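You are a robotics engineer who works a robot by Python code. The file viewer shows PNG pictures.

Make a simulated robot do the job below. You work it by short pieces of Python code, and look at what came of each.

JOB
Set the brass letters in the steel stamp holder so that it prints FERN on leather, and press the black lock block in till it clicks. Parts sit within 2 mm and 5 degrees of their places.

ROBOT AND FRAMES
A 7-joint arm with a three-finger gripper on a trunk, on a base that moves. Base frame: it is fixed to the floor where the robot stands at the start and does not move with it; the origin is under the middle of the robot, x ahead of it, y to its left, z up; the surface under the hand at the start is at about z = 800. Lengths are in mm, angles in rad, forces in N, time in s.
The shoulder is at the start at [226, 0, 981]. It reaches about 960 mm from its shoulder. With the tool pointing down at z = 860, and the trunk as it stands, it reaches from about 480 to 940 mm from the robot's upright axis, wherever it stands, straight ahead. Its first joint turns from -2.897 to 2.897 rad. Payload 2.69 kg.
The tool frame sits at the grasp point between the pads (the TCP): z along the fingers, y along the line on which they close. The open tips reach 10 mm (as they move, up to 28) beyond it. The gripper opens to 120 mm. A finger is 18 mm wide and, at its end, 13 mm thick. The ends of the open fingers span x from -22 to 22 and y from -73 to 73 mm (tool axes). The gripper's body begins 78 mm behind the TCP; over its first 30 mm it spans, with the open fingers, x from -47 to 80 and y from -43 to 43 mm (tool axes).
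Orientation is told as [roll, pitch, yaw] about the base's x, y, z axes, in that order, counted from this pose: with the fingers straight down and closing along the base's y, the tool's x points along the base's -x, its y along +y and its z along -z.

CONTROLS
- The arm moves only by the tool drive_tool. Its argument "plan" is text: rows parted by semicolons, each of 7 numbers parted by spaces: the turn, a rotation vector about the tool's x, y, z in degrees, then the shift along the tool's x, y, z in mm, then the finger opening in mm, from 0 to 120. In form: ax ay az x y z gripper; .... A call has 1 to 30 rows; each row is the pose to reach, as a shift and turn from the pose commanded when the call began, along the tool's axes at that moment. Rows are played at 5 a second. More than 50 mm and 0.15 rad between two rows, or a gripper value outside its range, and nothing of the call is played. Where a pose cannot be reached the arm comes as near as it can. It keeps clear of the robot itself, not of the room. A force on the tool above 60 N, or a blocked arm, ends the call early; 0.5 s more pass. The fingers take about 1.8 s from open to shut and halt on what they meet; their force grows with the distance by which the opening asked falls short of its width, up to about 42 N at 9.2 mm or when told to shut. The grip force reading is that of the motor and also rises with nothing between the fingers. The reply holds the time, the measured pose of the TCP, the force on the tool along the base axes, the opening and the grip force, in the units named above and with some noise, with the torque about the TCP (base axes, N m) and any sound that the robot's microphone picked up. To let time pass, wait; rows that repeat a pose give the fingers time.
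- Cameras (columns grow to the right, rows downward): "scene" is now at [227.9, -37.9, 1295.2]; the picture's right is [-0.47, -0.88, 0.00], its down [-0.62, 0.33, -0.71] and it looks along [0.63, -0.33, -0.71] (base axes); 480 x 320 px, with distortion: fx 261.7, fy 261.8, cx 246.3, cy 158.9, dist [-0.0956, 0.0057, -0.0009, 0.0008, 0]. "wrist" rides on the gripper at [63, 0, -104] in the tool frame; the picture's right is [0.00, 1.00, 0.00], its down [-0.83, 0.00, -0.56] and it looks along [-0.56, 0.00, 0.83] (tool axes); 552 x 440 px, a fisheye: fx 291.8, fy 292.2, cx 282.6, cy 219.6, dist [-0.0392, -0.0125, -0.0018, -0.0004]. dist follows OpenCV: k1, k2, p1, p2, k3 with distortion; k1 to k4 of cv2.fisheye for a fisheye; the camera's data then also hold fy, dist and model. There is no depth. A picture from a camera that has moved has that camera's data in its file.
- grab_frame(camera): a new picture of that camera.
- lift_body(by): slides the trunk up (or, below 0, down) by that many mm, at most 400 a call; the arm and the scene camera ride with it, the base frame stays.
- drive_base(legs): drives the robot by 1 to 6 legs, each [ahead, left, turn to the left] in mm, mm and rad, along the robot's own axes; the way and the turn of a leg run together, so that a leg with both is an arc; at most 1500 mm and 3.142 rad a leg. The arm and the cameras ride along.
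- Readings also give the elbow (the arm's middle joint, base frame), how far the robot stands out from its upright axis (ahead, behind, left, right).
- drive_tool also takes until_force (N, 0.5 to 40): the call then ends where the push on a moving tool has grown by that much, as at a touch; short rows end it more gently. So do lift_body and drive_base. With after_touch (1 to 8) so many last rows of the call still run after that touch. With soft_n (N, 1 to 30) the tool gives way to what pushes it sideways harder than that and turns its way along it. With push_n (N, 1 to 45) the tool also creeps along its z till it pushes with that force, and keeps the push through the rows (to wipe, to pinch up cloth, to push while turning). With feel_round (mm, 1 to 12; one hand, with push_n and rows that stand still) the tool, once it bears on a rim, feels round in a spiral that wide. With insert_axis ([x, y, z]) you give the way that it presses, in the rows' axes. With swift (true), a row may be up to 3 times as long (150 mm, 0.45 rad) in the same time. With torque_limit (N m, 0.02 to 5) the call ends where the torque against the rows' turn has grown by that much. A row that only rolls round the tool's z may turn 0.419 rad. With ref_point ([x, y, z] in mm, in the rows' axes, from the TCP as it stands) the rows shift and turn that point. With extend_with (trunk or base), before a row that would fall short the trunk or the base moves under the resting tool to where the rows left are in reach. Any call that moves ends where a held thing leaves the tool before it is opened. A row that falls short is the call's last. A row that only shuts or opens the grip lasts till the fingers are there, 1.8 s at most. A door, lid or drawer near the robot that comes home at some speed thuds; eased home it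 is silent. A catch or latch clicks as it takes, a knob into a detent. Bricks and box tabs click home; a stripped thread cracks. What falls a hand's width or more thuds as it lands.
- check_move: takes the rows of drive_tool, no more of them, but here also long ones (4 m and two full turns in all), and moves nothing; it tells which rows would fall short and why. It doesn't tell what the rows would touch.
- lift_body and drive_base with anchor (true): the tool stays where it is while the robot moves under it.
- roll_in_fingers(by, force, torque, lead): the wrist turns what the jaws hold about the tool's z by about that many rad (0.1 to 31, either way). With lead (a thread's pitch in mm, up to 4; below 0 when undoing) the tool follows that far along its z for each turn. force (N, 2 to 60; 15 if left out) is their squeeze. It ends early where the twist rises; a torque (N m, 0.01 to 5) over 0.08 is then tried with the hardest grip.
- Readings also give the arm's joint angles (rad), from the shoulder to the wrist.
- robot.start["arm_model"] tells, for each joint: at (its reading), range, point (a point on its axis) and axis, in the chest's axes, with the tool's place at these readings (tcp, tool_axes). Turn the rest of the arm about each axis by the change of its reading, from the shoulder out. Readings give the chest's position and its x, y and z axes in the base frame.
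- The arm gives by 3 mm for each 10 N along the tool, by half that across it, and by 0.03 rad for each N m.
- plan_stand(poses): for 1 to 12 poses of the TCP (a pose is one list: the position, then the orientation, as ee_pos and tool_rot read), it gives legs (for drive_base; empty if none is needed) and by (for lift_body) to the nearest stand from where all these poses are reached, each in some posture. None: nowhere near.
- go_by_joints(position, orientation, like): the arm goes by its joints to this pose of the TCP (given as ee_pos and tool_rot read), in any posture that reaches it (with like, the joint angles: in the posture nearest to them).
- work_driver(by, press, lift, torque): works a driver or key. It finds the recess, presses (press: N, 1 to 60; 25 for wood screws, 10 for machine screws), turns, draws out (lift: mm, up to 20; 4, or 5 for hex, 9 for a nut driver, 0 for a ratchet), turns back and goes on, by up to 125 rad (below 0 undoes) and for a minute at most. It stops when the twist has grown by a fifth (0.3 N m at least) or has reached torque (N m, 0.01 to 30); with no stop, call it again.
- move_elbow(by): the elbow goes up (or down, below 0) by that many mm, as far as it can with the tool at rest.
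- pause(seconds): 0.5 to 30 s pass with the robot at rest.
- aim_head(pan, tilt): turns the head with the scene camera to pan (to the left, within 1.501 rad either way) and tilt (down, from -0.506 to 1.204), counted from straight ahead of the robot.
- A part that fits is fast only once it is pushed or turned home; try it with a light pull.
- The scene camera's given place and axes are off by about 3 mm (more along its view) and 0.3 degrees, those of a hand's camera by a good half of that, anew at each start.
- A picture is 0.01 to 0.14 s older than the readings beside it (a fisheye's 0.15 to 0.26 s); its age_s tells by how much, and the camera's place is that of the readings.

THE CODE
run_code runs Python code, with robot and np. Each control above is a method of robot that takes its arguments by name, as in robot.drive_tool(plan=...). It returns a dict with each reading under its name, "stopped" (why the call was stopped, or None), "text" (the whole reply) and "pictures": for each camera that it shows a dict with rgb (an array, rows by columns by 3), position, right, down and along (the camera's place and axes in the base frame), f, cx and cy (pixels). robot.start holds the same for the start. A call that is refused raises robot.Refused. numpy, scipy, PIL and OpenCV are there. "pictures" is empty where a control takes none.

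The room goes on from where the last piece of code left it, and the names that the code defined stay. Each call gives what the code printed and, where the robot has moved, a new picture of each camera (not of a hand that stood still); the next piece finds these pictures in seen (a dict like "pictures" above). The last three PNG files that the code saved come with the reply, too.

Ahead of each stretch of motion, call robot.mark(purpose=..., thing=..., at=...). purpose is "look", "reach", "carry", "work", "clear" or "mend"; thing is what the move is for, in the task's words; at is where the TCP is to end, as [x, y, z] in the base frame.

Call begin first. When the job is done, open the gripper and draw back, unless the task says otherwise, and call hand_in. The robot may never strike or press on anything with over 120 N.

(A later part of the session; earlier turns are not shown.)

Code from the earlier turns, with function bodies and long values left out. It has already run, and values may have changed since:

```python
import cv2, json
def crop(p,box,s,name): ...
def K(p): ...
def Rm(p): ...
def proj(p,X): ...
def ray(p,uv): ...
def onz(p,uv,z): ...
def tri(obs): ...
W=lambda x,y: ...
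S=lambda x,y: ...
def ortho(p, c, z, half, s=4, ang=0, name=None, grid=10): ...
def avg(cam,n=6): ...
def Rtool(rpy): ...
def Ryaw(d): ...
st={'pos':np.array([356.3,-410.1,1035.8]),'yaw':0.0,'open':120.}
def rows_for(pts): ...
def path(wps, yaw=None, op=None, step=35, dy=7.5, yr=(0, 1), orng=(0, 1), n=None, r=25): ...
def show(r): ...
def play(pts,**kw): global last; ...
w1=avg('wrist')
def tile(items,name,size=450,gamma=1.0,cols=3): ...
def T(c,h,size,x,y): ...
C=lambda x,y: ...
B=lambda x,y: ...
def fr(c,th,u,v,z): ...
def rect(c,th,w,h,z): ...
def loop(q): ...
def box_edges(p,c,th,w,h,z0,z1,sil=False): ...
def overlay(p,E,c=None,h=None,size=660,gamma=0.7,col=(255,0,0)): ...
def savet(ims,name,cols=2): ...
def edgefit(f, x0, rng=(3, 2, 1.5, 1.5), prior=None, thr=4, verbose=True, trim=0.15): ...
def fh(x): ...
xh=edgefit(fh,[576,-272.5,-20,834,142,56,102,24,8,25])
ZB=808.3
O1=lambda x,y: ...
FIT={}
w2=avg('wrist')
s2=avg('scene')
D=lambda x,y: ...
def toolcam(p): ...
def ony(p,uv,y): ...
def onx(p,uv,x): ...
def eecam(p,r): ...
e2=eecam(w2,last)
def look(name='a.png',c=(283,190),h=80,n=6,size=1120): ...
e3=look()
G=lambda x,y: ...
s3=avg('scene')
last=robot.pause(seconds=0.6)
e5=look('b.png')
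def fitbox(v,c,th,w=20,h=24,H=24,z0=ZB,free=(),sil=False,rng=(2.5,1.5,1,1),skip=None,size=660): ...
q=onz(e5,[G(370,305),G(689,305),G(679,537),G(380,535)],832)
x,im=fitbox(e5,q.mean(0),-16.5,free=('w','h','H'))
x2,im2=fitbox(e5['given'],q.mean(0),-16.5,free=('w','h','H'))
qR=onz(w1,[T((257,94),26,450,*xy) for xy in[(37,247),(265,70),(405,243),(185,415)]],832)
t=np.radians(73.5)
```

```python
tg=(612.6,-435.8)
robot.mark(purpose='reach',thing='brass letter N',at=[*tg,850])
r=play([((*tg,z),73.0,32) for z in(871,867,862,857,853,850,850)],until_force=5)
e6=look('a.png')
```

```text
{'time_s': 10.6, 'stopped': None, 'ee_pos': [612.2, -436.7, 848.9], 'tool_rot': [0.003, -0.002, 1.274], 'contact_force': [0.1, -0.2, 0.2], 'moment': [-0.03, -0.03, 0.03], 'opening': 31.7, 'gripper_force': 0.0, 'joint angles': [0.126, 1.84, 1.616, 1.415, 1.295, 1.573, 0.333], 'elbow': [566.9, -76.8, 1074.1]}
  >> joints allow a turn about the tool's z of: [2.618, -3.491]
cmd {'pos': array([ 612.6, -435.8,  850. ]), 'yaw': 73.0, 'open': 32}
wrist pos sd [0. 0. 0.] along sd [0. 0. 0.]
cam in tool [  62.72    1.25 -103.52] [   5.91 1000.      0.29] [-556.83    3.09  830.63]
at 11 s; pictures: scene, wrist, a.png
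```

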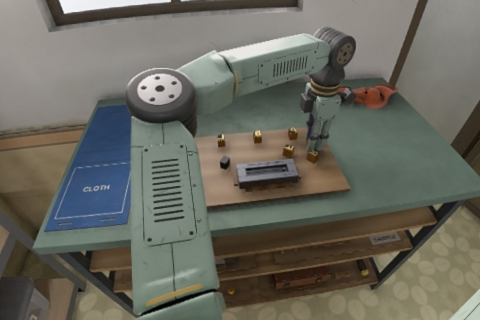

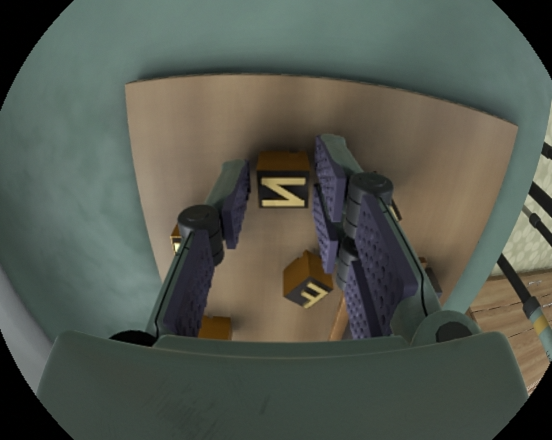

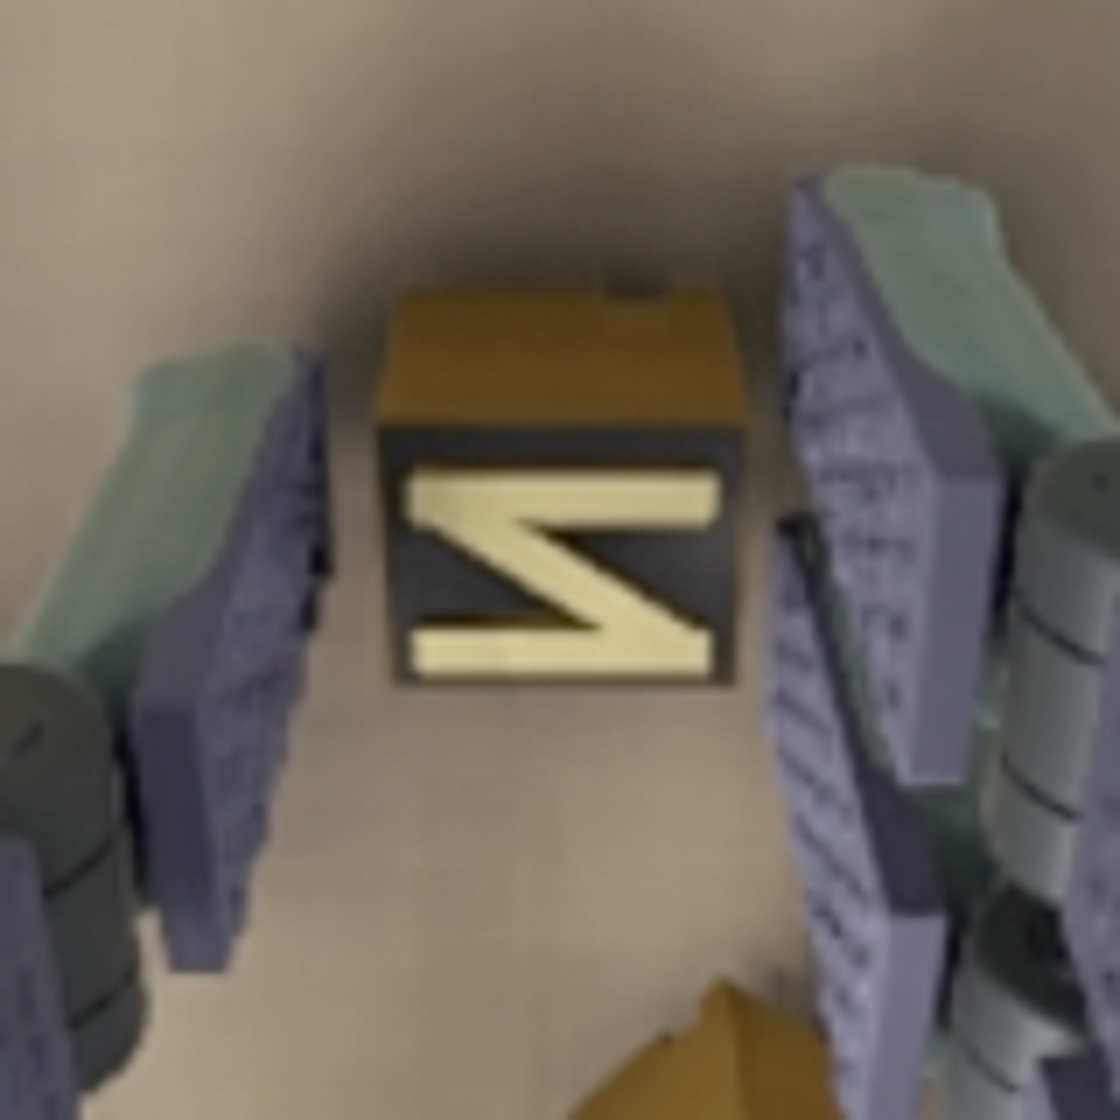

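```python
def intool(e,X): return (np.atleast_2d(X)-e['ee'])@e['R']
q=onz(e6,[G(376,424),G(750,424),G(738,688),G(388,688)],832);print(intool(e6,q))
q=onz(e6,[G(402,288),G(722,288)],ZB);print(intool(e6,q))
r=play([(st['pos'],73.0,19)]*2)
e7=look('a.png')
```

```text
[[  9.44 -11.41  16.85]
 [  9.41  12.78  16.92]
 [-10.64  12.86  16.96]
 [-10.6  -11.46  16.89]]
[[ 10.18 -11.36  40.55]
 [ 10.15  12.64  40.62]]
{'time_s': 11.6, 'stopped': None, 'ee_pos': [612.1, -436.7, 848.8], 'tool_rot': [0.003, -0.002, 1.274], 'contact_force': [-1.1, 0.0, -0.2], 'moment': [-0.01, 0.02, 0.0], 'opening': 24.1, 'gripper_force': 19.8, 'joint angles': [0.126, 1.84, 1.616, 1.415, 1.295, 1.573, 0.333], 'elbow': [563.5, -77.8, 1072.3]}
  >> mean force: [-0.05, -0.08, 0.11]
  >> joints allow a turn about the tool's z of: [2.618, -3.491]
cmd {'pos': array([ 612.6, -435.8,  850. ]), 'yaw': 73.0, 'open': 19}
wrist pos sd [0. 0. 0.] along sd [0. 0. 0.]
cam in tool [  62.69    1.15 -103.62] [  5.78 999.93   0.19] [-556.83    3.09  830.63]
at 12 s; pictures: scene, wrist, a.png
```

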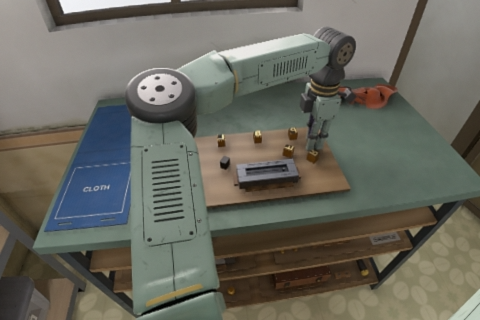

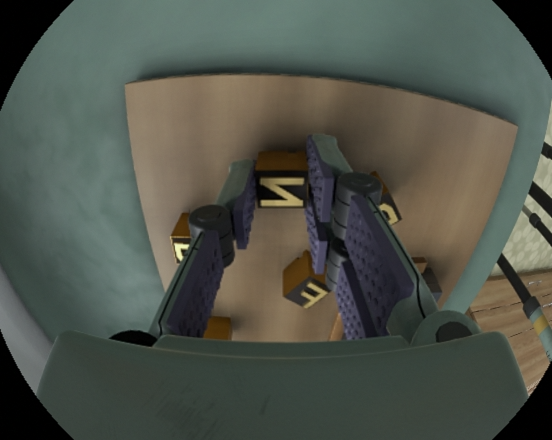

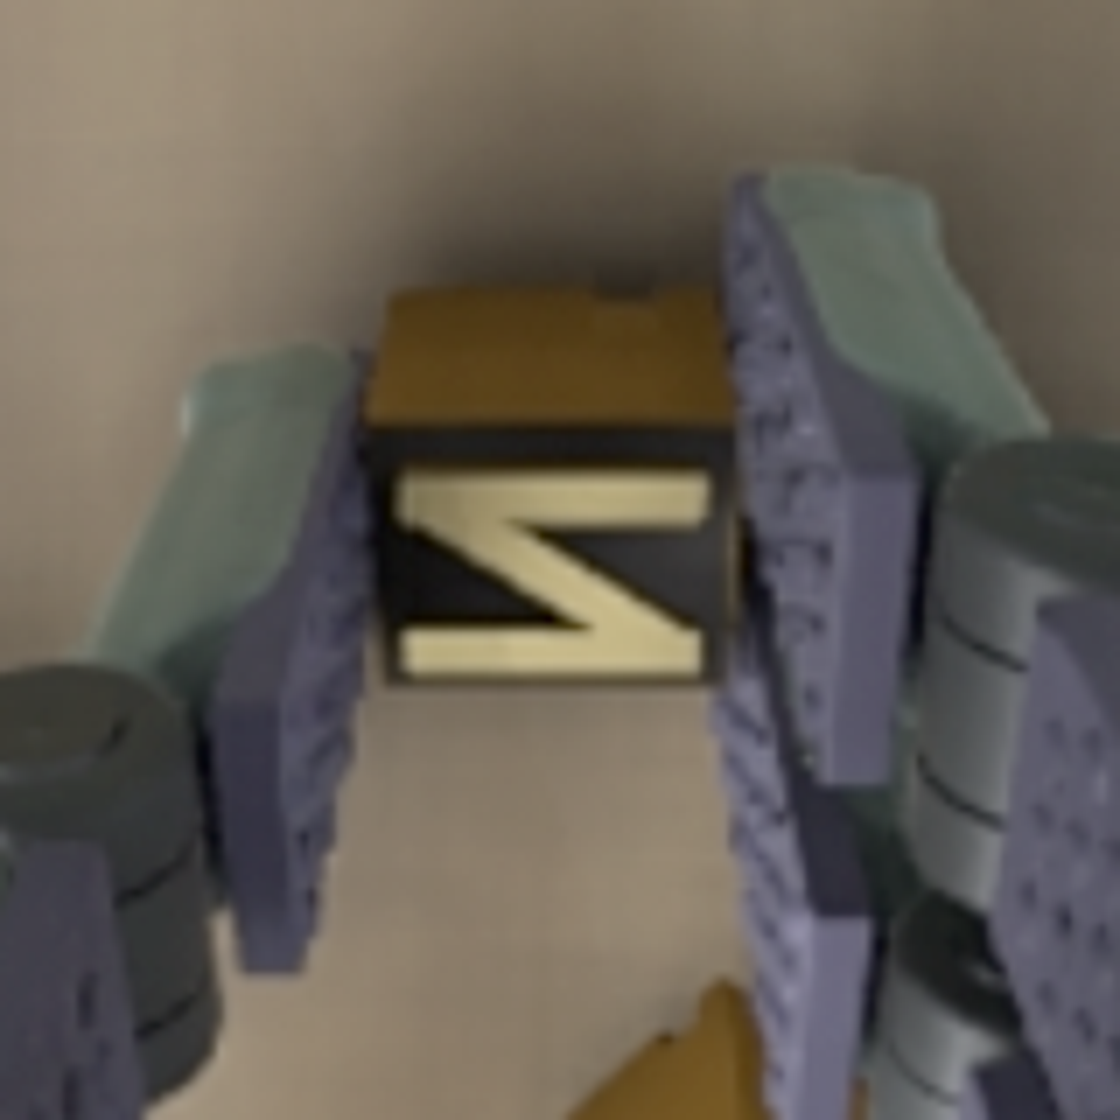

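```python
HC=xh[:2];HT=xh[2]
def carry(tg,yaw,zh=897,zt=883,lift=(6,16,28),dy=8.2):
    p0=st['pos'].copy();s0_=dict(st)
    pts=[(p0+[0,0,d],st['yaw'],st['open']) for d in lift]
    st['pos']=pts[-1][0]
    pts+=path([(p0[0],p0[1],zh),(tg[0],tg[1],zh),(tg[0],tg[1],zt)],yaw=yaw,dy=dy,step=28,r=18)
    st.update(s0_);return pts+[pts[-1]]*2
tg=fr(HC,HT,-40.2,0,0)
pts=carry(tg,250);print(len(pts),tg)
c=robot.check_move(plan=rows_for(pts))['text'];print(c)
if 'every row is in reach' in c:
    robot.mark(purpose='carry',thing='brass letter N',at=[float(tg[0]),float(tg[1]),866])
    r=play(pts);e8=look('a.png',c=(283,195),h=100,size=1200)
```

```text
27 [ 590.37 -234.84    0.  ]
every row is in reach
{'time_s': 17.1, 'stopped': None, 'ee_pos': [590.6, -234.3, 885.1], 'tool_rot': [-0.002, -0.002, -1.922], 'contact_force': [0.3, 0.4, -1.4], 'moment': [-0.04, 0.01, -0.01], 'opening': 24.1, 'gripper_force': 19.6, 'joint angles': [-0.482, 1.958, 1.447, 1.976, 1.164, 1.527, -2.73], 'elbow': [538.1, 122.4, 1121.1]}
  >> mean force: [0.4, -0.67, -1.34]
  >> joints allow a turn about the tool's z of: [5.76, -0.349]
cmd {'pos': array([ 590.37, -234.84,  883.  ]), 'yaw': np.float64(250.0), 'open': np.float64(19.0)}
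wrist pos sd [0. 0. 0.] along sd [0. 0. 0.]
cam in tool [  60.84   -1.59 -102.42] [  4.47 999.9    0.99] [-556.      1.61  831.11]
at 17 s; pictures: scene, wrist, a.png
```

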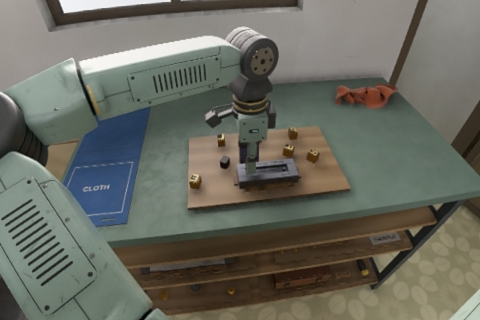

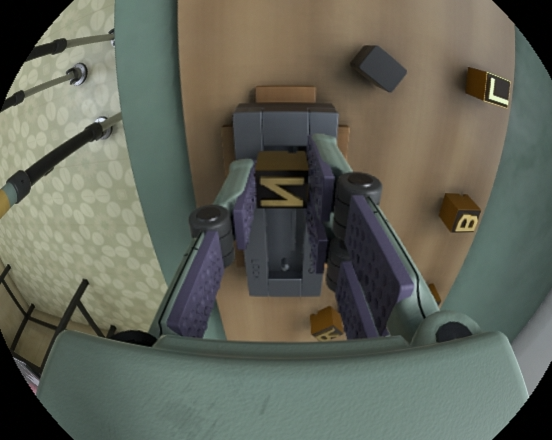

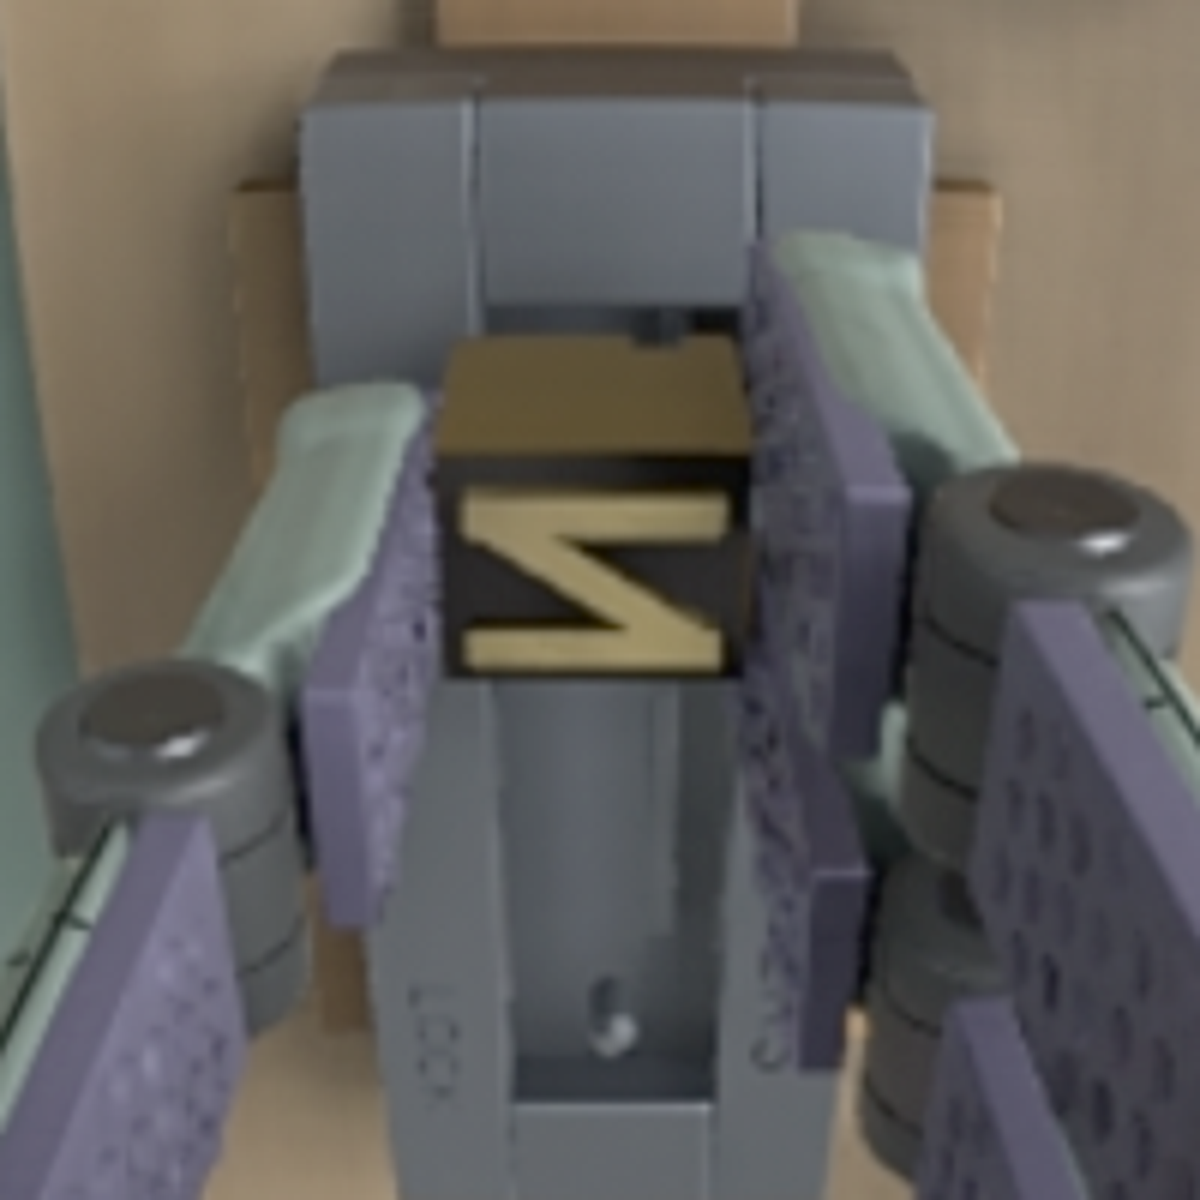

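```python
Hh=lambda x,y:T((283,195),100,1200,x,y)
gm=np.zeros((440,552),np.uint8)
for poly in [[(270,375),(440,375),(445,325),(745,325),(745,225),(930,235),(1030,460),(1200,460),(1200,1200),(855,1200),(850,1080),(790,1080),(735,690),(445,690),(385,935),(315,935),(310,1030),(240,1200),(0,1200),(30,700),(180,650)]]:
    cv2.fillPoly(gm,[np.round([Hh(*p) for p in poly]).astype(np.int32)],1)
gm=cv2.dilate(gm,np.ones((5,5),np.uint8))
def clipE(v,E,mask):
    out=[]
    for k,(a,b) in enumerate(E):
        ts=np.linspace(0,1,101);uv=np.round(proj(v,a+ts[:,None]*(b-a))).astype(int)
        ok=mask[np.clip(uv[:,1],0,439),np.clip(uv[:,0],0,551)]==0
        d=np.diff(np.r_[0,ok,0]);
        for i,j in zip(np.where(d==1)[0],np.where(d==-1)[0]-1):
            if j>i+2: out.append((k,ts[i],ts[j]))
    return out
def hold_edges(c,th,z,L,Wd,l,w):
    o=loop(rect(c,th,L,Wd,z));s=loop(rect(c,th,l,w,z));return o+s
def fithold(v,x0,dims,free_dims=False,mask=gm,use=range(8),rng=(3,2,1.2,1.2),zprior=None):
    cl=[c for c in clipE(v,hold_edges(x0[:2],x0[2],x0[3],*dims),mask) if c[0] in use]
    def f(x):
        E=hold_edges(x[:2],x[2],x[3],*(x[4:] if free_dims else dims))
        return [(v,E[k][0]+a*(E[k][1]-E[k][0]),E[k][0]+b*(E[k][1]-E[k][0])) for k,a,b in cl]
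    x=edgefit(f,list(x0)+(list(dims) if free_dims else []),rng=rng,prior=(lambda x:[(x[3]-zprior)*30]) if zprior else None,thr=3)
    return x,overlay(v,[e[1:] for e in f(x)],size=1200)
print(onz(e8,[Hh(302,108),Hh(933,108),Hh(485,307),Hh(513,1102),Hh(713,1102)],834.7))
print(np.array(rect(HC,HT,141.1,56.7,834.7)),np.array(rect(HC,HT,102.4,24.9,834.7)))
x8,im=fithold(e8,[HC[0]+1.5,HC[1]+1,HT,834.7],xh[4:8],True,zprior=834.7)
x8b,_=fithold(e8,x8[:4],xh[4:8])
x8c,_=fithold(e8['given'],[*HC,HT,834.7],xh[4:8])
savet([im],'a.png')
```

```text
[[ 575.93 -197.82  834.7 ]
 [ 629.16 -217.12  834.7 ]
 [ 584.2  -221.91  834.7 ]
 [ 548.9  -317.68  834.7 ]
 [ 572.34 -326.26  834.7 ]]
[[ 574.15 -196.6   834.7 ]
 [ 525.75 -329.14  834.7 ]
 [ 579.   -348.59  834.7 ]
 [ 627.41 -216.06  834.7 ]] [[ 582.45 -220.23  834.7 ]
 [ 547.32 -316.42  834.7 ]
 [ 570.71 -324.96  834.7 ]
 [ 605.84 -228.78  834.7 ]]
fit [ 578.05 -274.17  -20.06  834.7   142.37   57.21  102.8    25.16] rms 0.36 n 248
fit [ 578.33 -273.38  -20.06  836.11] rms 0.39 n 240
fit [ 577.27 -271.91  -19.95  837.69] rms 0.46 n 208
at 17 s; pictures: a.png
```

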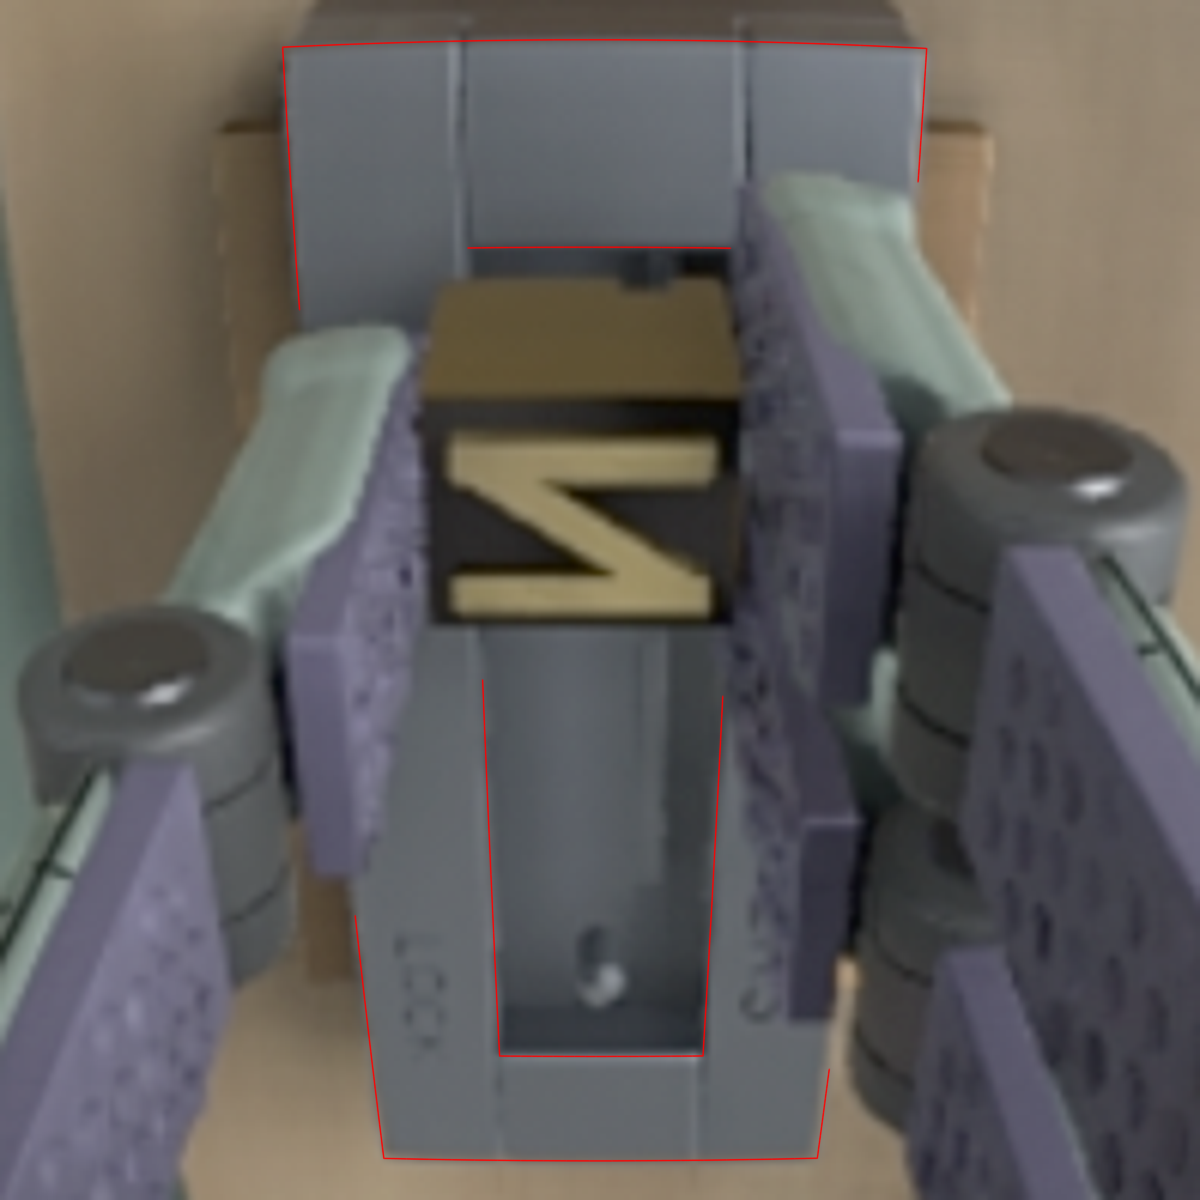

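```python
DIM=[142.3,57.2,102.6,25.2]
x8,_=fithold(e8,x8[:4],DIM)
x1,_=fithold(w1,[*HC,HT,834.7],DIM,mask=gm*0)
def hframe(v,x):
    # camera re-expressed in holder frame (u right, v up, z above top)
    t=np.radians(x[2]);M=np.array([[np.sin(t),-np.cos(t),0],[np.cos(t),np.sin(t),0],[0,0,1]]);o=np.array([x[0],x[1],x[3]])
    q=dict(v);q['position']=M@(v['position']-o)
    for k in('right','down','along'): q[k]=M@v[k]
    q['M']=M;q['o']=o;return q
h8=hframe(e8,x8);h1=hframe(w1,x1)
print('ball',tri([(h8,Hh(612,1032)),(h1,C(573,395))]))
print('stud base far',tri([(h8,Hh(605,1000)),(h1,C(572,368))]))
print('rib end',tri([(h8,Hh(655,935)),(h1,C(515,458))]))
for z in(-8,-9,-10,-11): print(z,'floor end',onz(h8,Hh(612,1055),z),onz(h1,C(540,916),z))
K0=FIT['K'];xk,im=fitbox(e8,K0[:2]+[1.5,-1.5],K0[2],16,23,24,free=('w','h','H'),sil=True)
tile([(e8,(285,262),25),(w1,(309,205),20)],'b.png',size=660,cols=2,gamma=0.6)
savet([im],'a.png')
# held letter in tool frame
tc=toolcam(e8);tc['position']=tc['position']+[0,.5,0]
print('bottom',onz(tc,[Hh(456,338),Hh(733,336)],40.6),'top',onz(tc,[Hh(434,453),Hh(753,453),Hh(742,679),Hh(444,679)],15.5))
```

```text
fit [ 578.09 -274.09  -20.06  834.8 ] rms 0.34 n 239
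fit [ 576.86 -271.44  -20.15  833.41] rms 0.26 n 214
ball (array([41.35, -0.14, -2.75]), [array([ 0., -0.]), array([0., 0.])])
stud base far (array([41.54, -0.74, -8.88]), [array([ 0.3, -0. ]), array([0.3, 0. ])])
rib end (array([29.62,  5.51, -7.29]), [array([ 0.7, -0.1]), array([ 0.6, -0. ])])
-8 floor end [50.28 -0.1  -8.  ] [-50.47  -1.45  -8.  ]
-9 floor end [51.24 -0.09 -9.  ] [-51.48  -1.57  -9.  ]
-10 floor end [ 52.19  -0.09 -10.  ] [-52.48  -1.68 -10.  ]
-11 floor end [ 53.15  -0.08 -11.  ] [-53.49  -1.79 -11.  ]
fit [ 660.94 -199.63  -53.46   16.81   22.26   28.04] rms 0.14 n 101
bottom [[ 10.05 -12.12  40.6 ]
 [ 10.23  12.13  40.6 ]] top [[ 10.07 -11.9   15.5 ]
 [ 10.06  11.9   15.5 ]
 [ -9.69  11.86  15.5 ]
 [ -9.69 -12.01  15.5 ]]
at 17 s; pictures: b.png, a.png
```

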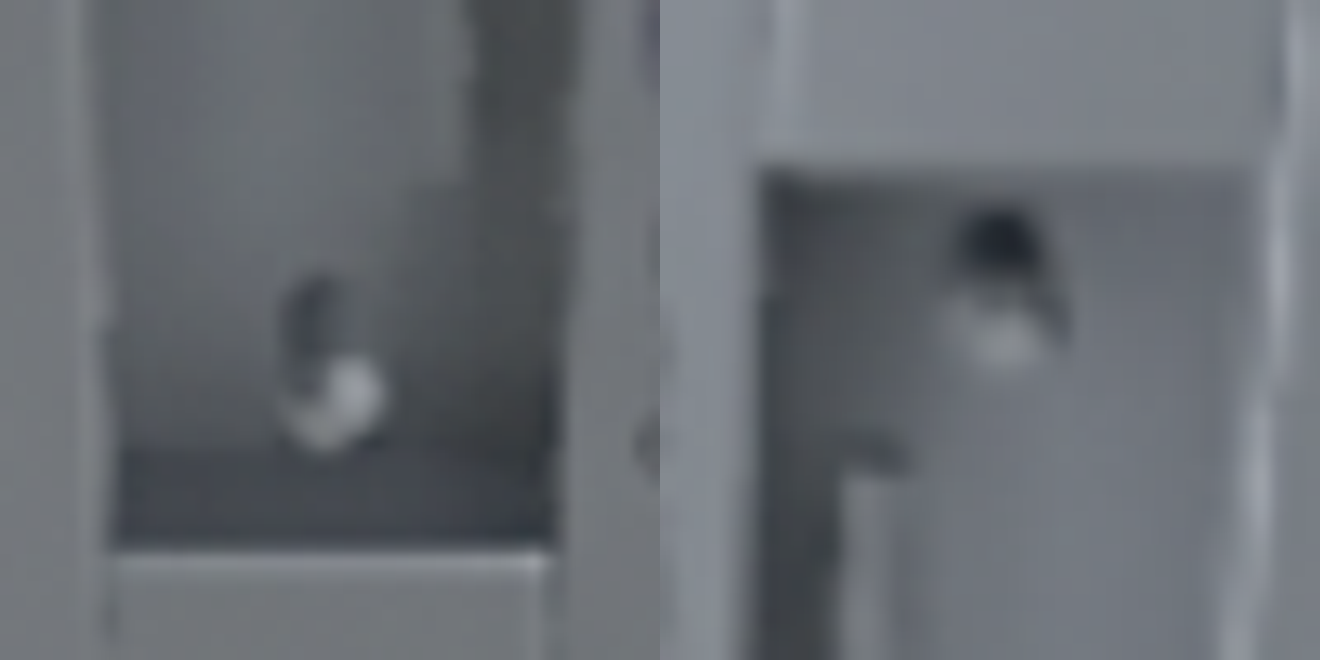

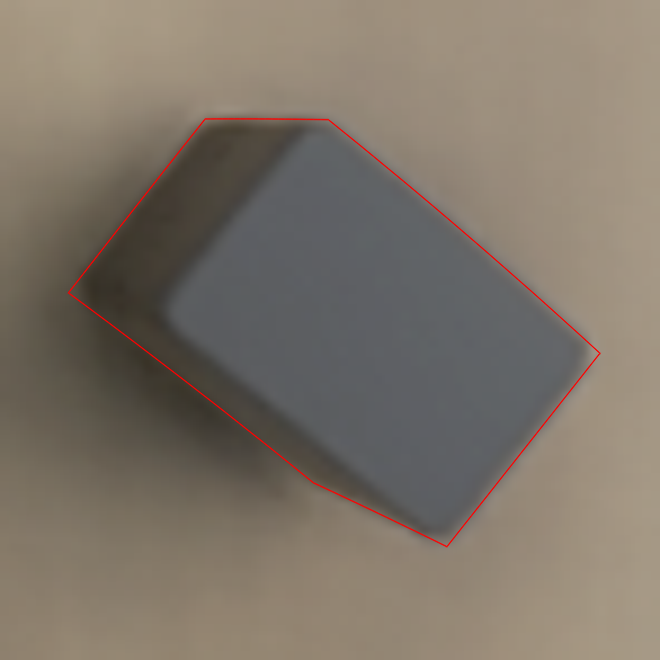

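```python
def corr(e,x,u,v=0,off=(0,0,40.6)):
    cur=e['ee']+e['R']@np.array(off,float);tg=fr(x[:2],x[2],u,v,x[3]);d=tg-cur
    t=np.radians(x[2]);print('error u,v (needed move)',d[0]*np.sin(t)-d[1]*np.cos(t),d[0]*np.cos(t)+d[1]*np.sin(t),'height above top',-d[2],'yaw err',(x[2]+270-np.degrees(e['rot'][2])+180)%360-180)
    return d
d=corr(e8,x8,-40.4,off=(0.2,0,40.6))
p=st['pos']+[d[0],d[1],0]
r=play([(p+[0,0,z],250,19) for z in(-3,-6,-6,-6)],until_force=4)
e9=look('b.png',c=(283,195),h=100,size=1200)
x9,im=fithold(e9,x8,DIM);d=corr(e9,x9,-40.4,off=(0.2,0,40.6))
```

```text
error u,v (needed move) 1.3849194307301427 1.9773007761155994 height above top 9.698608858086686 yaw err 0.06640698601540862
{'time_s': 18.1, 'stopped': None, 'ee_pos': [592.1, -237.1, 876.7], 'tool_rot': [-0.004, 0.0, -1.921], 'contact_force': [0.4, -0.1, 0.1], 'moment': [0.02, 0.02, -0.02], 'opening': 24.1, 'gripper_force': 19.9, 'joint angles': [-0.476, 1.951, 1.461, 1.974, 1.176, 1.518, -2.728], 'elbow': [538.5, 120.3, 1118.7]}
  >> mean force: [0.36, 0.09, -1.48]
  >> joints allow a turn about the tool's z of: [5.76, -0.349]
cmd {'pos': array([ 591.75, -236.82,  877.  ]), 'yaw': 250, 'open': 19}
wrist pos sd [0. 0. 0.] along sd [0. 0. 0.]
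cam in tool [  62.58   -2.51 -103.49] [  2.74 999.96  -0.8 ] [-557.64    2.17  830.1 ]
fit [ 577.4  -275.69  -19.95  832.33] rms 0.36 n 223
error u,v (needed move) 1.093484582838232 -0.4851675465095983 height above top 3.772306641106411 yaw err 0.11233702144920699
at 18 s; pictures: scene, wrist, b.png
```

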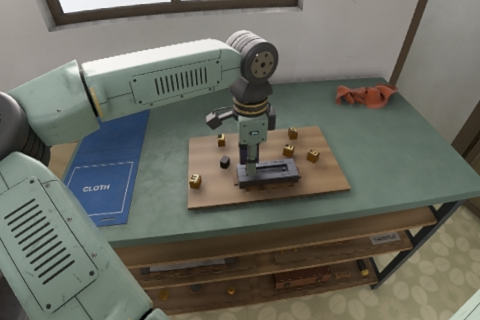

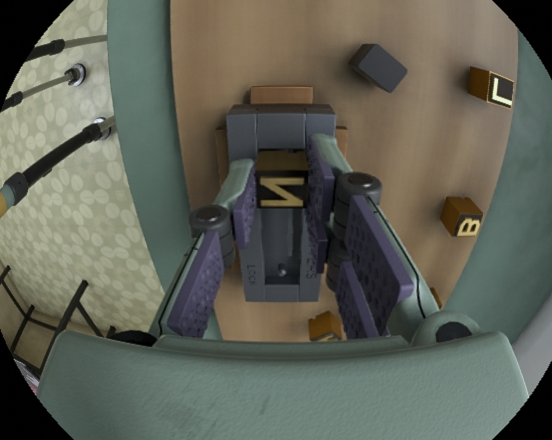

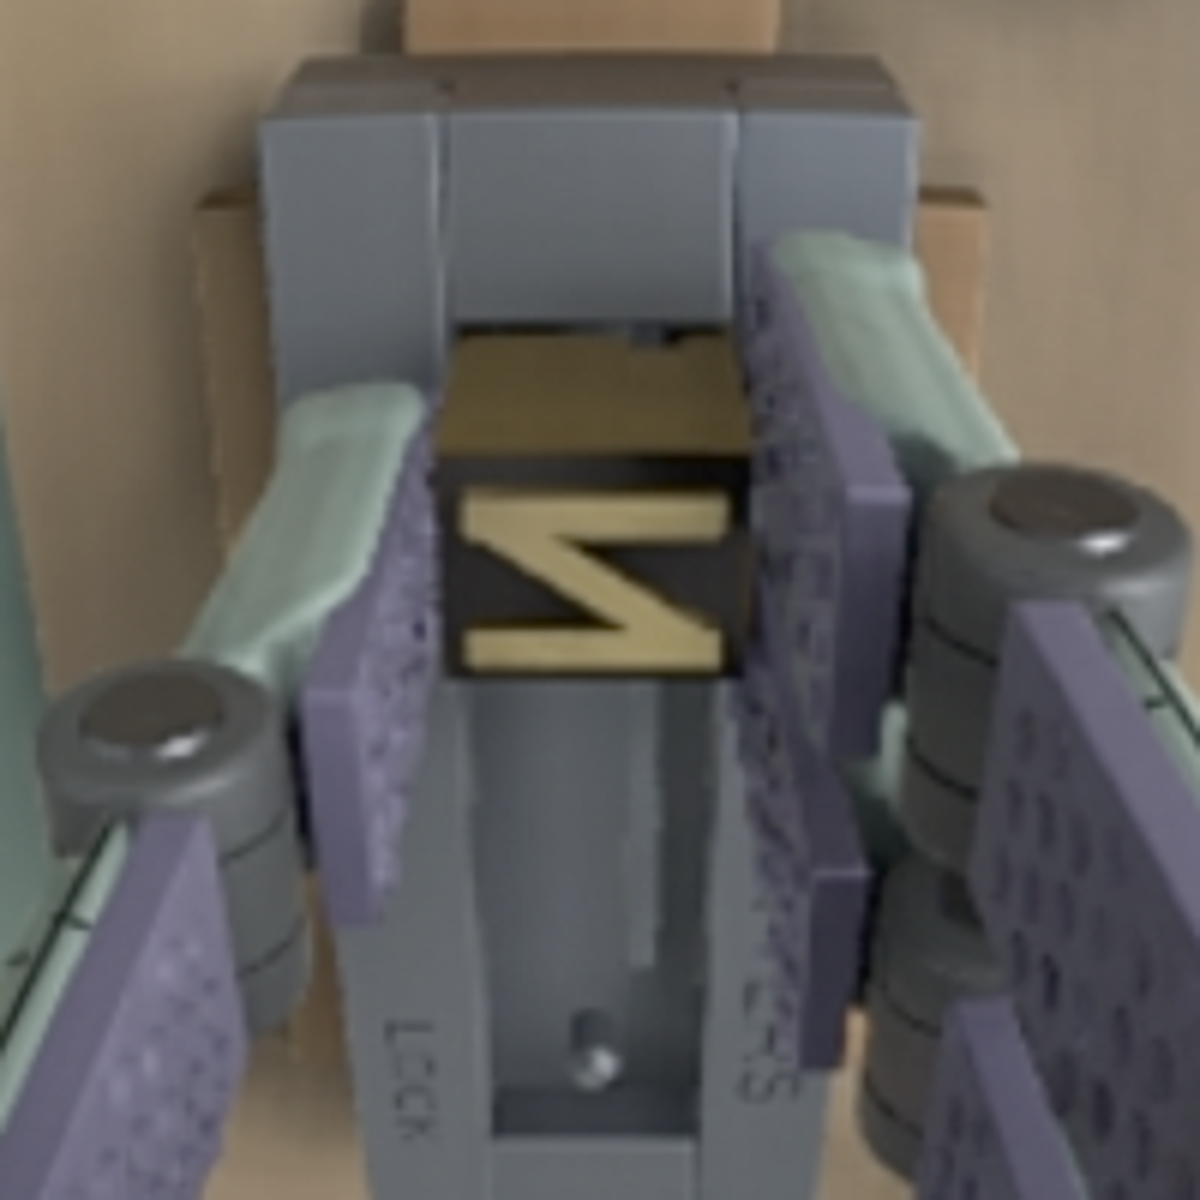

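```python
p=st['pos']+[d[0],d[1],0];pN=p.copy()
r=play([(p+[0,0,z],250,19) for z in(-1,-3,-5,-7,-9,-11,-12.5,-14,-15)],until_force=4)
e10=look('b.png',c=(283,195),h=100,size=1200)
x10,im=fithold(e10,x9,DIM,use=(0,1,2,3,4,5,6));d=corr(e10,x10,-40.4,off=(0.2,0,40.6))
```

```text
{'time_s': 20.2, 'stopped': "stopped in row 8: the force on the tool changed by as much as was asked; the commanded pose now lies on the row's line, as far along as the tool got", 'ee_pos': [591.3, -238.0, 867.0], 'tool_rot': [-0.002, 0.0, -1.921], 'contact_force': [-0.4, -0.5, 0.1], 'moment': [0.01, -0.04, 0.0], 'opening': 24.1, 'gripper_force': 19.9, 'joint angles': [-0.469, 1.929, 1.475, 1.988, 1.204, 1.51, -2.742], 'elbow': [542.5, 121.3, 1112.2]}
  >> joints allow a turn about the tool's z of: [5.76, -0.349]
  >> stopped in row 8: the force on the tool changed by as much as was asked; the commanded pose now lies on the row's line, as far along as the tool got
wrist pos sd [0. 0. 0.] along sd [0. 0. 0.]
cam in tool [  61.97   -1.34 -103.9 ] [  1.48 999.99   1.  ] [-557.63   -0.03  830.1 ]
fit [ 577.99 -275.43  -19.95  833.57] rms 0.34 n 219
error u,v (needed move) -0.4752198480907798 0.3368008752431881 height above top -7.166893315200696 yaw err 0.1145191675039996
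at 20 s; pictures: scene, wrist, b.png
```

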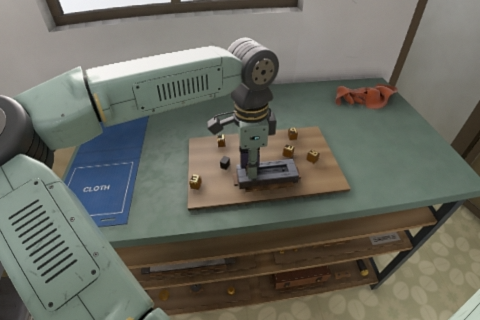

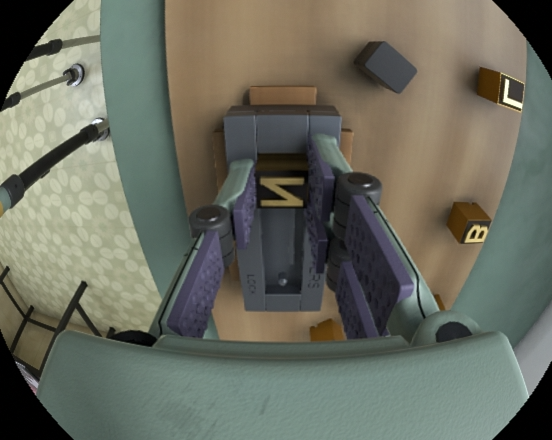

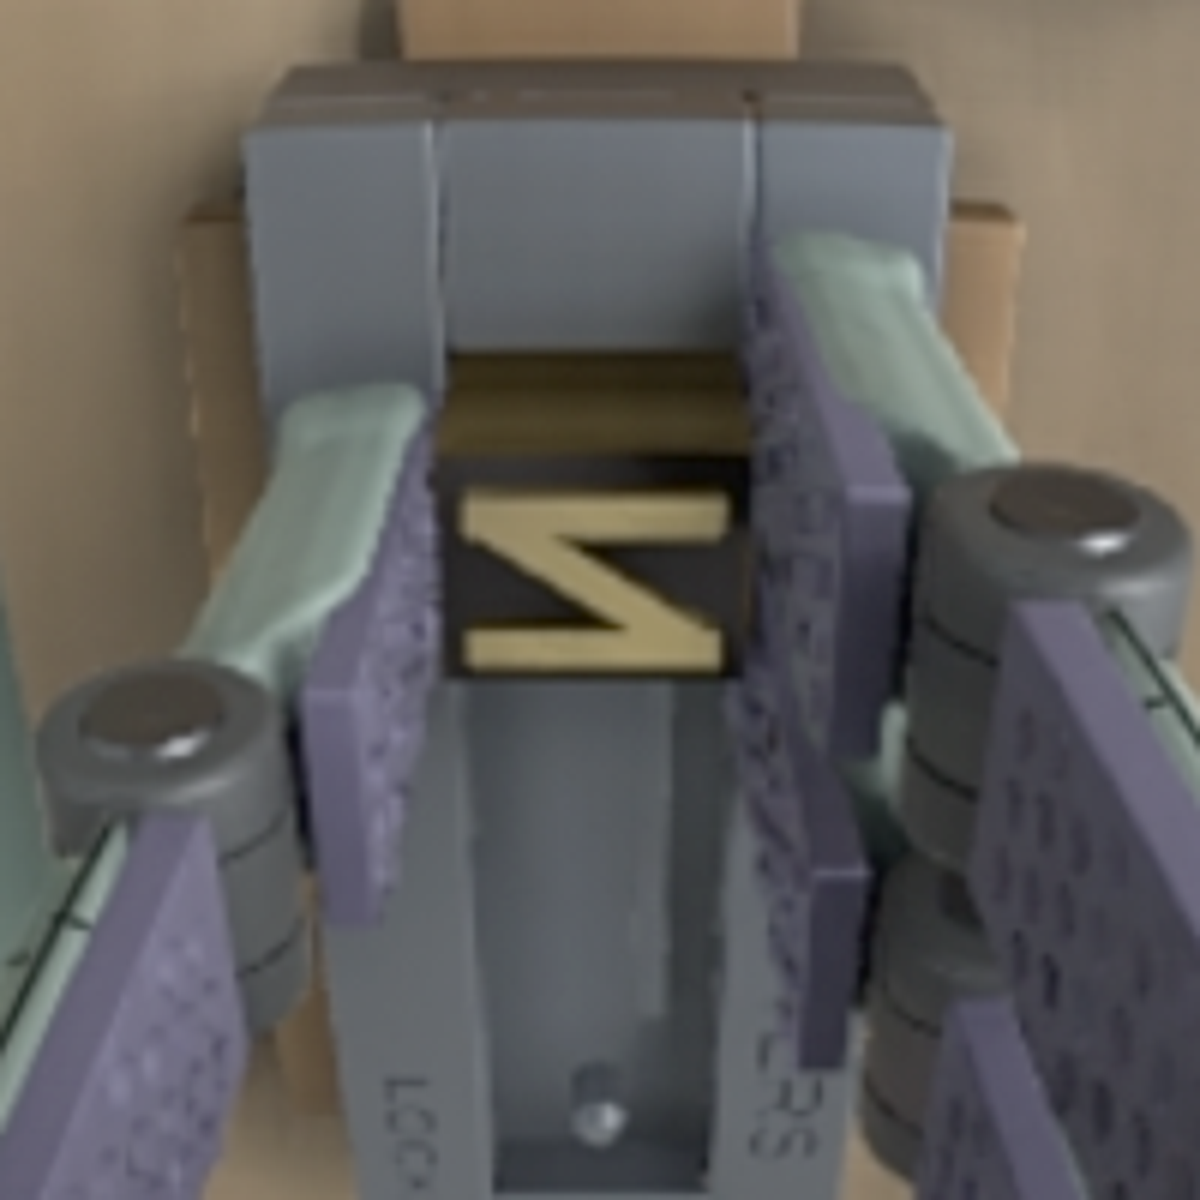

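```python
st['pos']=np.array([pN[0],pN[1],867.0])
U=fr((0,0),-20,1,0,0);V=fr((0,0),-20,0,1,0)
h10=hframe(e10,x10)
for z in(-25,-26,-27,-28): print(z,onz(h10,[Hh(290,68),Hh(600,59),Hh(905,70)],z)[:,:2].ravel())
p=st['pos']-0.8*U+0.2*V
r=play([(p,250,19),(p+[0,0,-1.5],250,19),(p+[0,0,-1.5],250,19),(p+[0,0,-1.5],250,19)])
e11=look('b.png',c=(283,195),h=100,size=1200)
x11,im=fithold(e11,x10,DIM,use=(0,1,2,3,4,5,6));d=corr(e11,x11,-40.8,off=(0.2,0,40.6))
```

```text
-25 [-71.36 -28.88 -71.42   0.18 -71.05  28.76]
-26 [-71.17 -29.07 -71.22   0.18 -70.85  28.93]
-27 [-70.98 -29.25 -71.03   0.18 -70.66  29.1 ]
-28 [-70.78 -29.43 -70.84   0.17 -70.46  29.28]
{'time_s': 21.1, 'stopped': None, 'ee_pos': [591.3, -237.4, 865.4], 'tool_rot': [-0.002, 0.0, -1.921], 'contact_force': [-1.3, -0.3, 1.6], 'moment': [0.03, -0.01, -0.03], 'opening': 24.1, 'gripper_force': 19.3, 'joint angles': [-0.469, 1.929, 1.477, 1.986, 1.204, 1.51, -2.738], 'elbow': [542.5, 121.3, 1112.2]}
  >> mean force: [-1.66, -0.32, 2.35]
  >> joints allow a turn about the tool's z of: [5.76, -0.349]
cmd {'pos': array([ 591.39, -237.  ,  865.5 ]), 'yaw': 250, 'open': 19}
wrist pos sd [0. 0. 0.] along sd [0. 0. 0.]
cam in tool [  63.09   -2.07 -104.2 ] [  -0.01 1000.      0.4 ] [-557.63   -0.34  830.1 ]
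fit [ 577.05 -275.05  -19.96  831.72] rms 0.34 n 213
error u,v (needed move) -0.346337250560875 -0.4629490506163497 height above top -6.9197673383949905 yaw err 0.10671502965453783
at 21 s; pictures: scene, wrist, b.png
```

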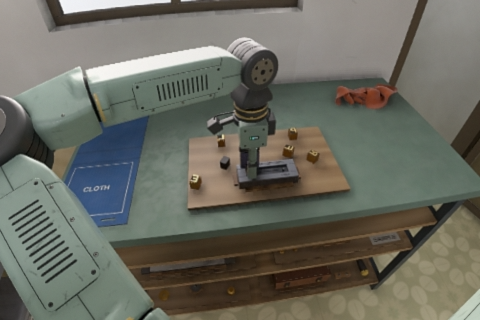

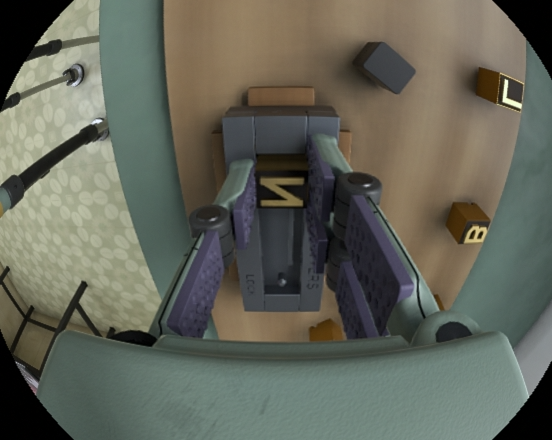

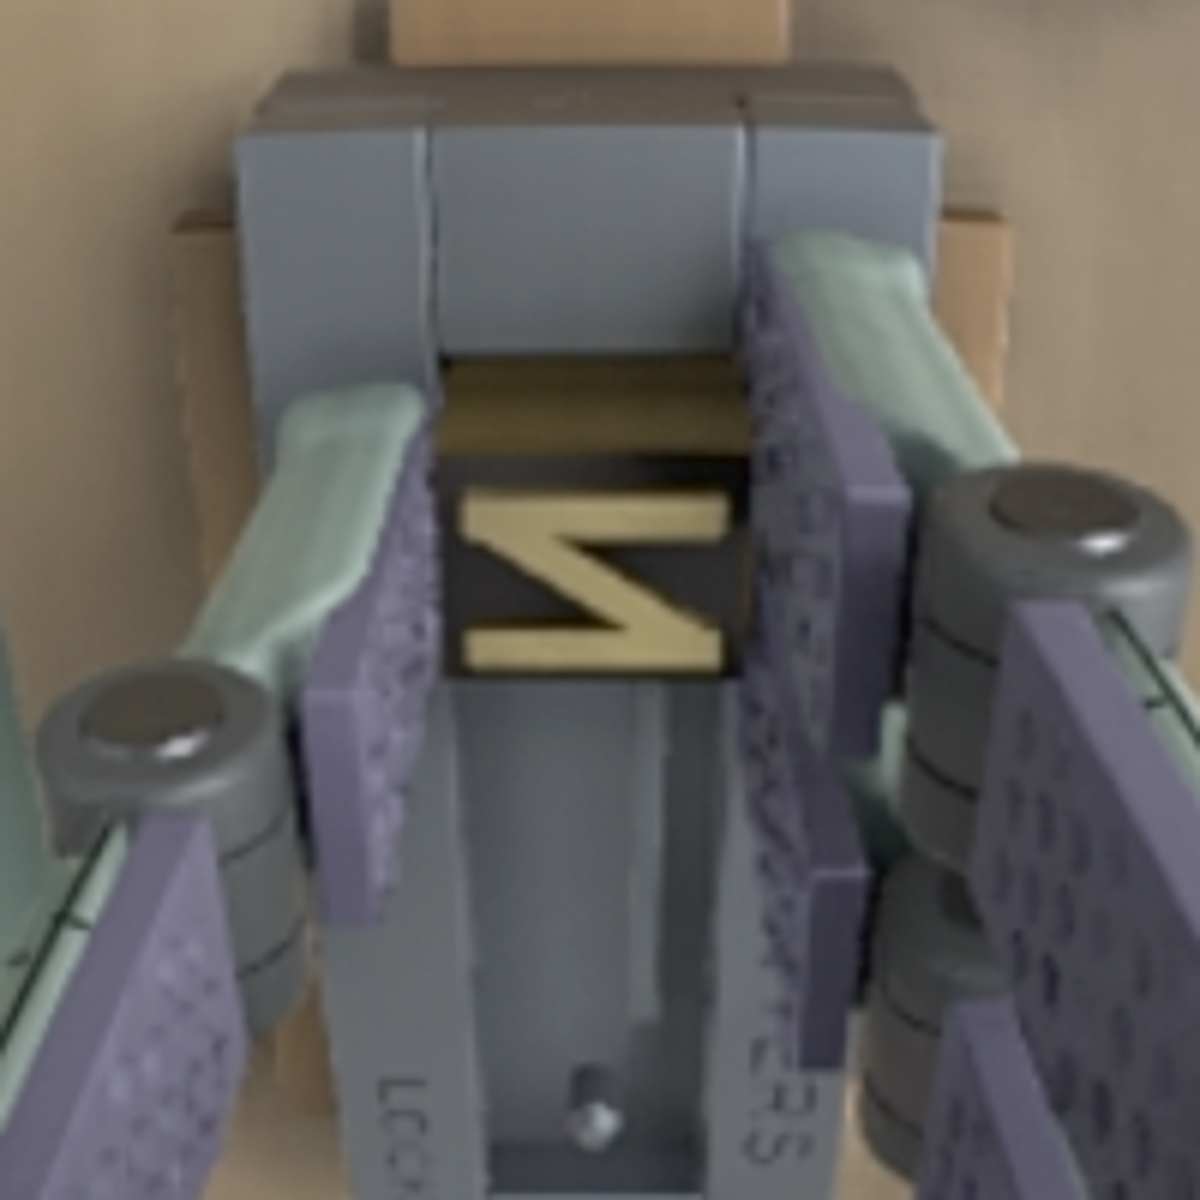

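```python
def release(op=36,up=(4,12,24)):
    p=st['pos'].copy();y=st['yaw']
    return [(p,y,op)]+[(p+[0,0,z],y,op) for z in up]
robot.mark(purpose='clear',thing='brass letter N',at=[591.4,-237,890])
r=play(release())
e12=look('a.png',c=(283,175),h=100,size=1200)
cR=np.array([570.7,-408.4])
robot.mark(purpose='reach',thing='brass letter R',at=[570.7,-408.4,850])
pts=path([st['pos']+[-3,-25,5],(*cR,893),(*cR,873)],yaw=108,op=38,dy=8.2,step=28,r=18)
r=play(pts+[pts[-1]]*2)
e13=look('b.png')
```

```text
{'time_s': 22.8, 'stopped': None, 'ee_pos': [589.7, -237.8, 889.0], 'tool_rot': [-0.002, 0.0, -1.921], 'contact_force': [-0.5, -0.6, 0.4], 'moment': [-0.02, 0.01, -0.03], 'opening': 35.8, 'gripper_force': 0.0, 'joint angles': [-0.478, 1.955, 1.436, 1.969, 1.164, 1.539, -2.728], 'elbow': [537.2, 122.6, 1121.8]}
  >> joints allow a turn about the tool's z of: [5.76, -0.349]
cmd {'pos': array([ 591.39, -237.  ,  889.5 ]), 'yaw': 250, 'open': 36}
wrist pos sd [0. 0. 0.] along sd [0. 0. 0.]
cam in tool [  63.3   -1.5 -104.2] [   2.33 1000.      0.7 ] [-558.39    0.78  829.6 ]
{'time_s': 26.9, 'stopped': None, 'ee_pos': [571.0, -406.5, 873.0], 'tool_rot': [0.005, 0.002, 1.883], 'contact_force': [0.2, 0.4, 0.6], 'moment': [-0.05, -0.03, -0.01], 'opening': 38.5, 'gripper_force': 0.1, 'joint angles': [0.045, 1.74, 1.408, 1.611, 1.391, 1.721, -0.429], 'elbow': [577.0, -49.8, 1046.9]}
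  >> mean force: [0.06, 0.48, -0.52]
  >> joints allow a turn about the tool's z of: [3.316, -2.618]
cmd {'pos': array([ 570.7, -408.4,  873. ]), 'yaw': np.float64(108.0), 'open': np.float64(38.0)}
wrist pos sd [0. 0. 0.] along sd [0. 0. 0.]
cam in tool [  63.74    0.64 -103.37] [   7.18 1000.05    1.71] [-556.76    2.57  830.61]
at 27 s; pictures: scene, wrist, a.png, b.png
```

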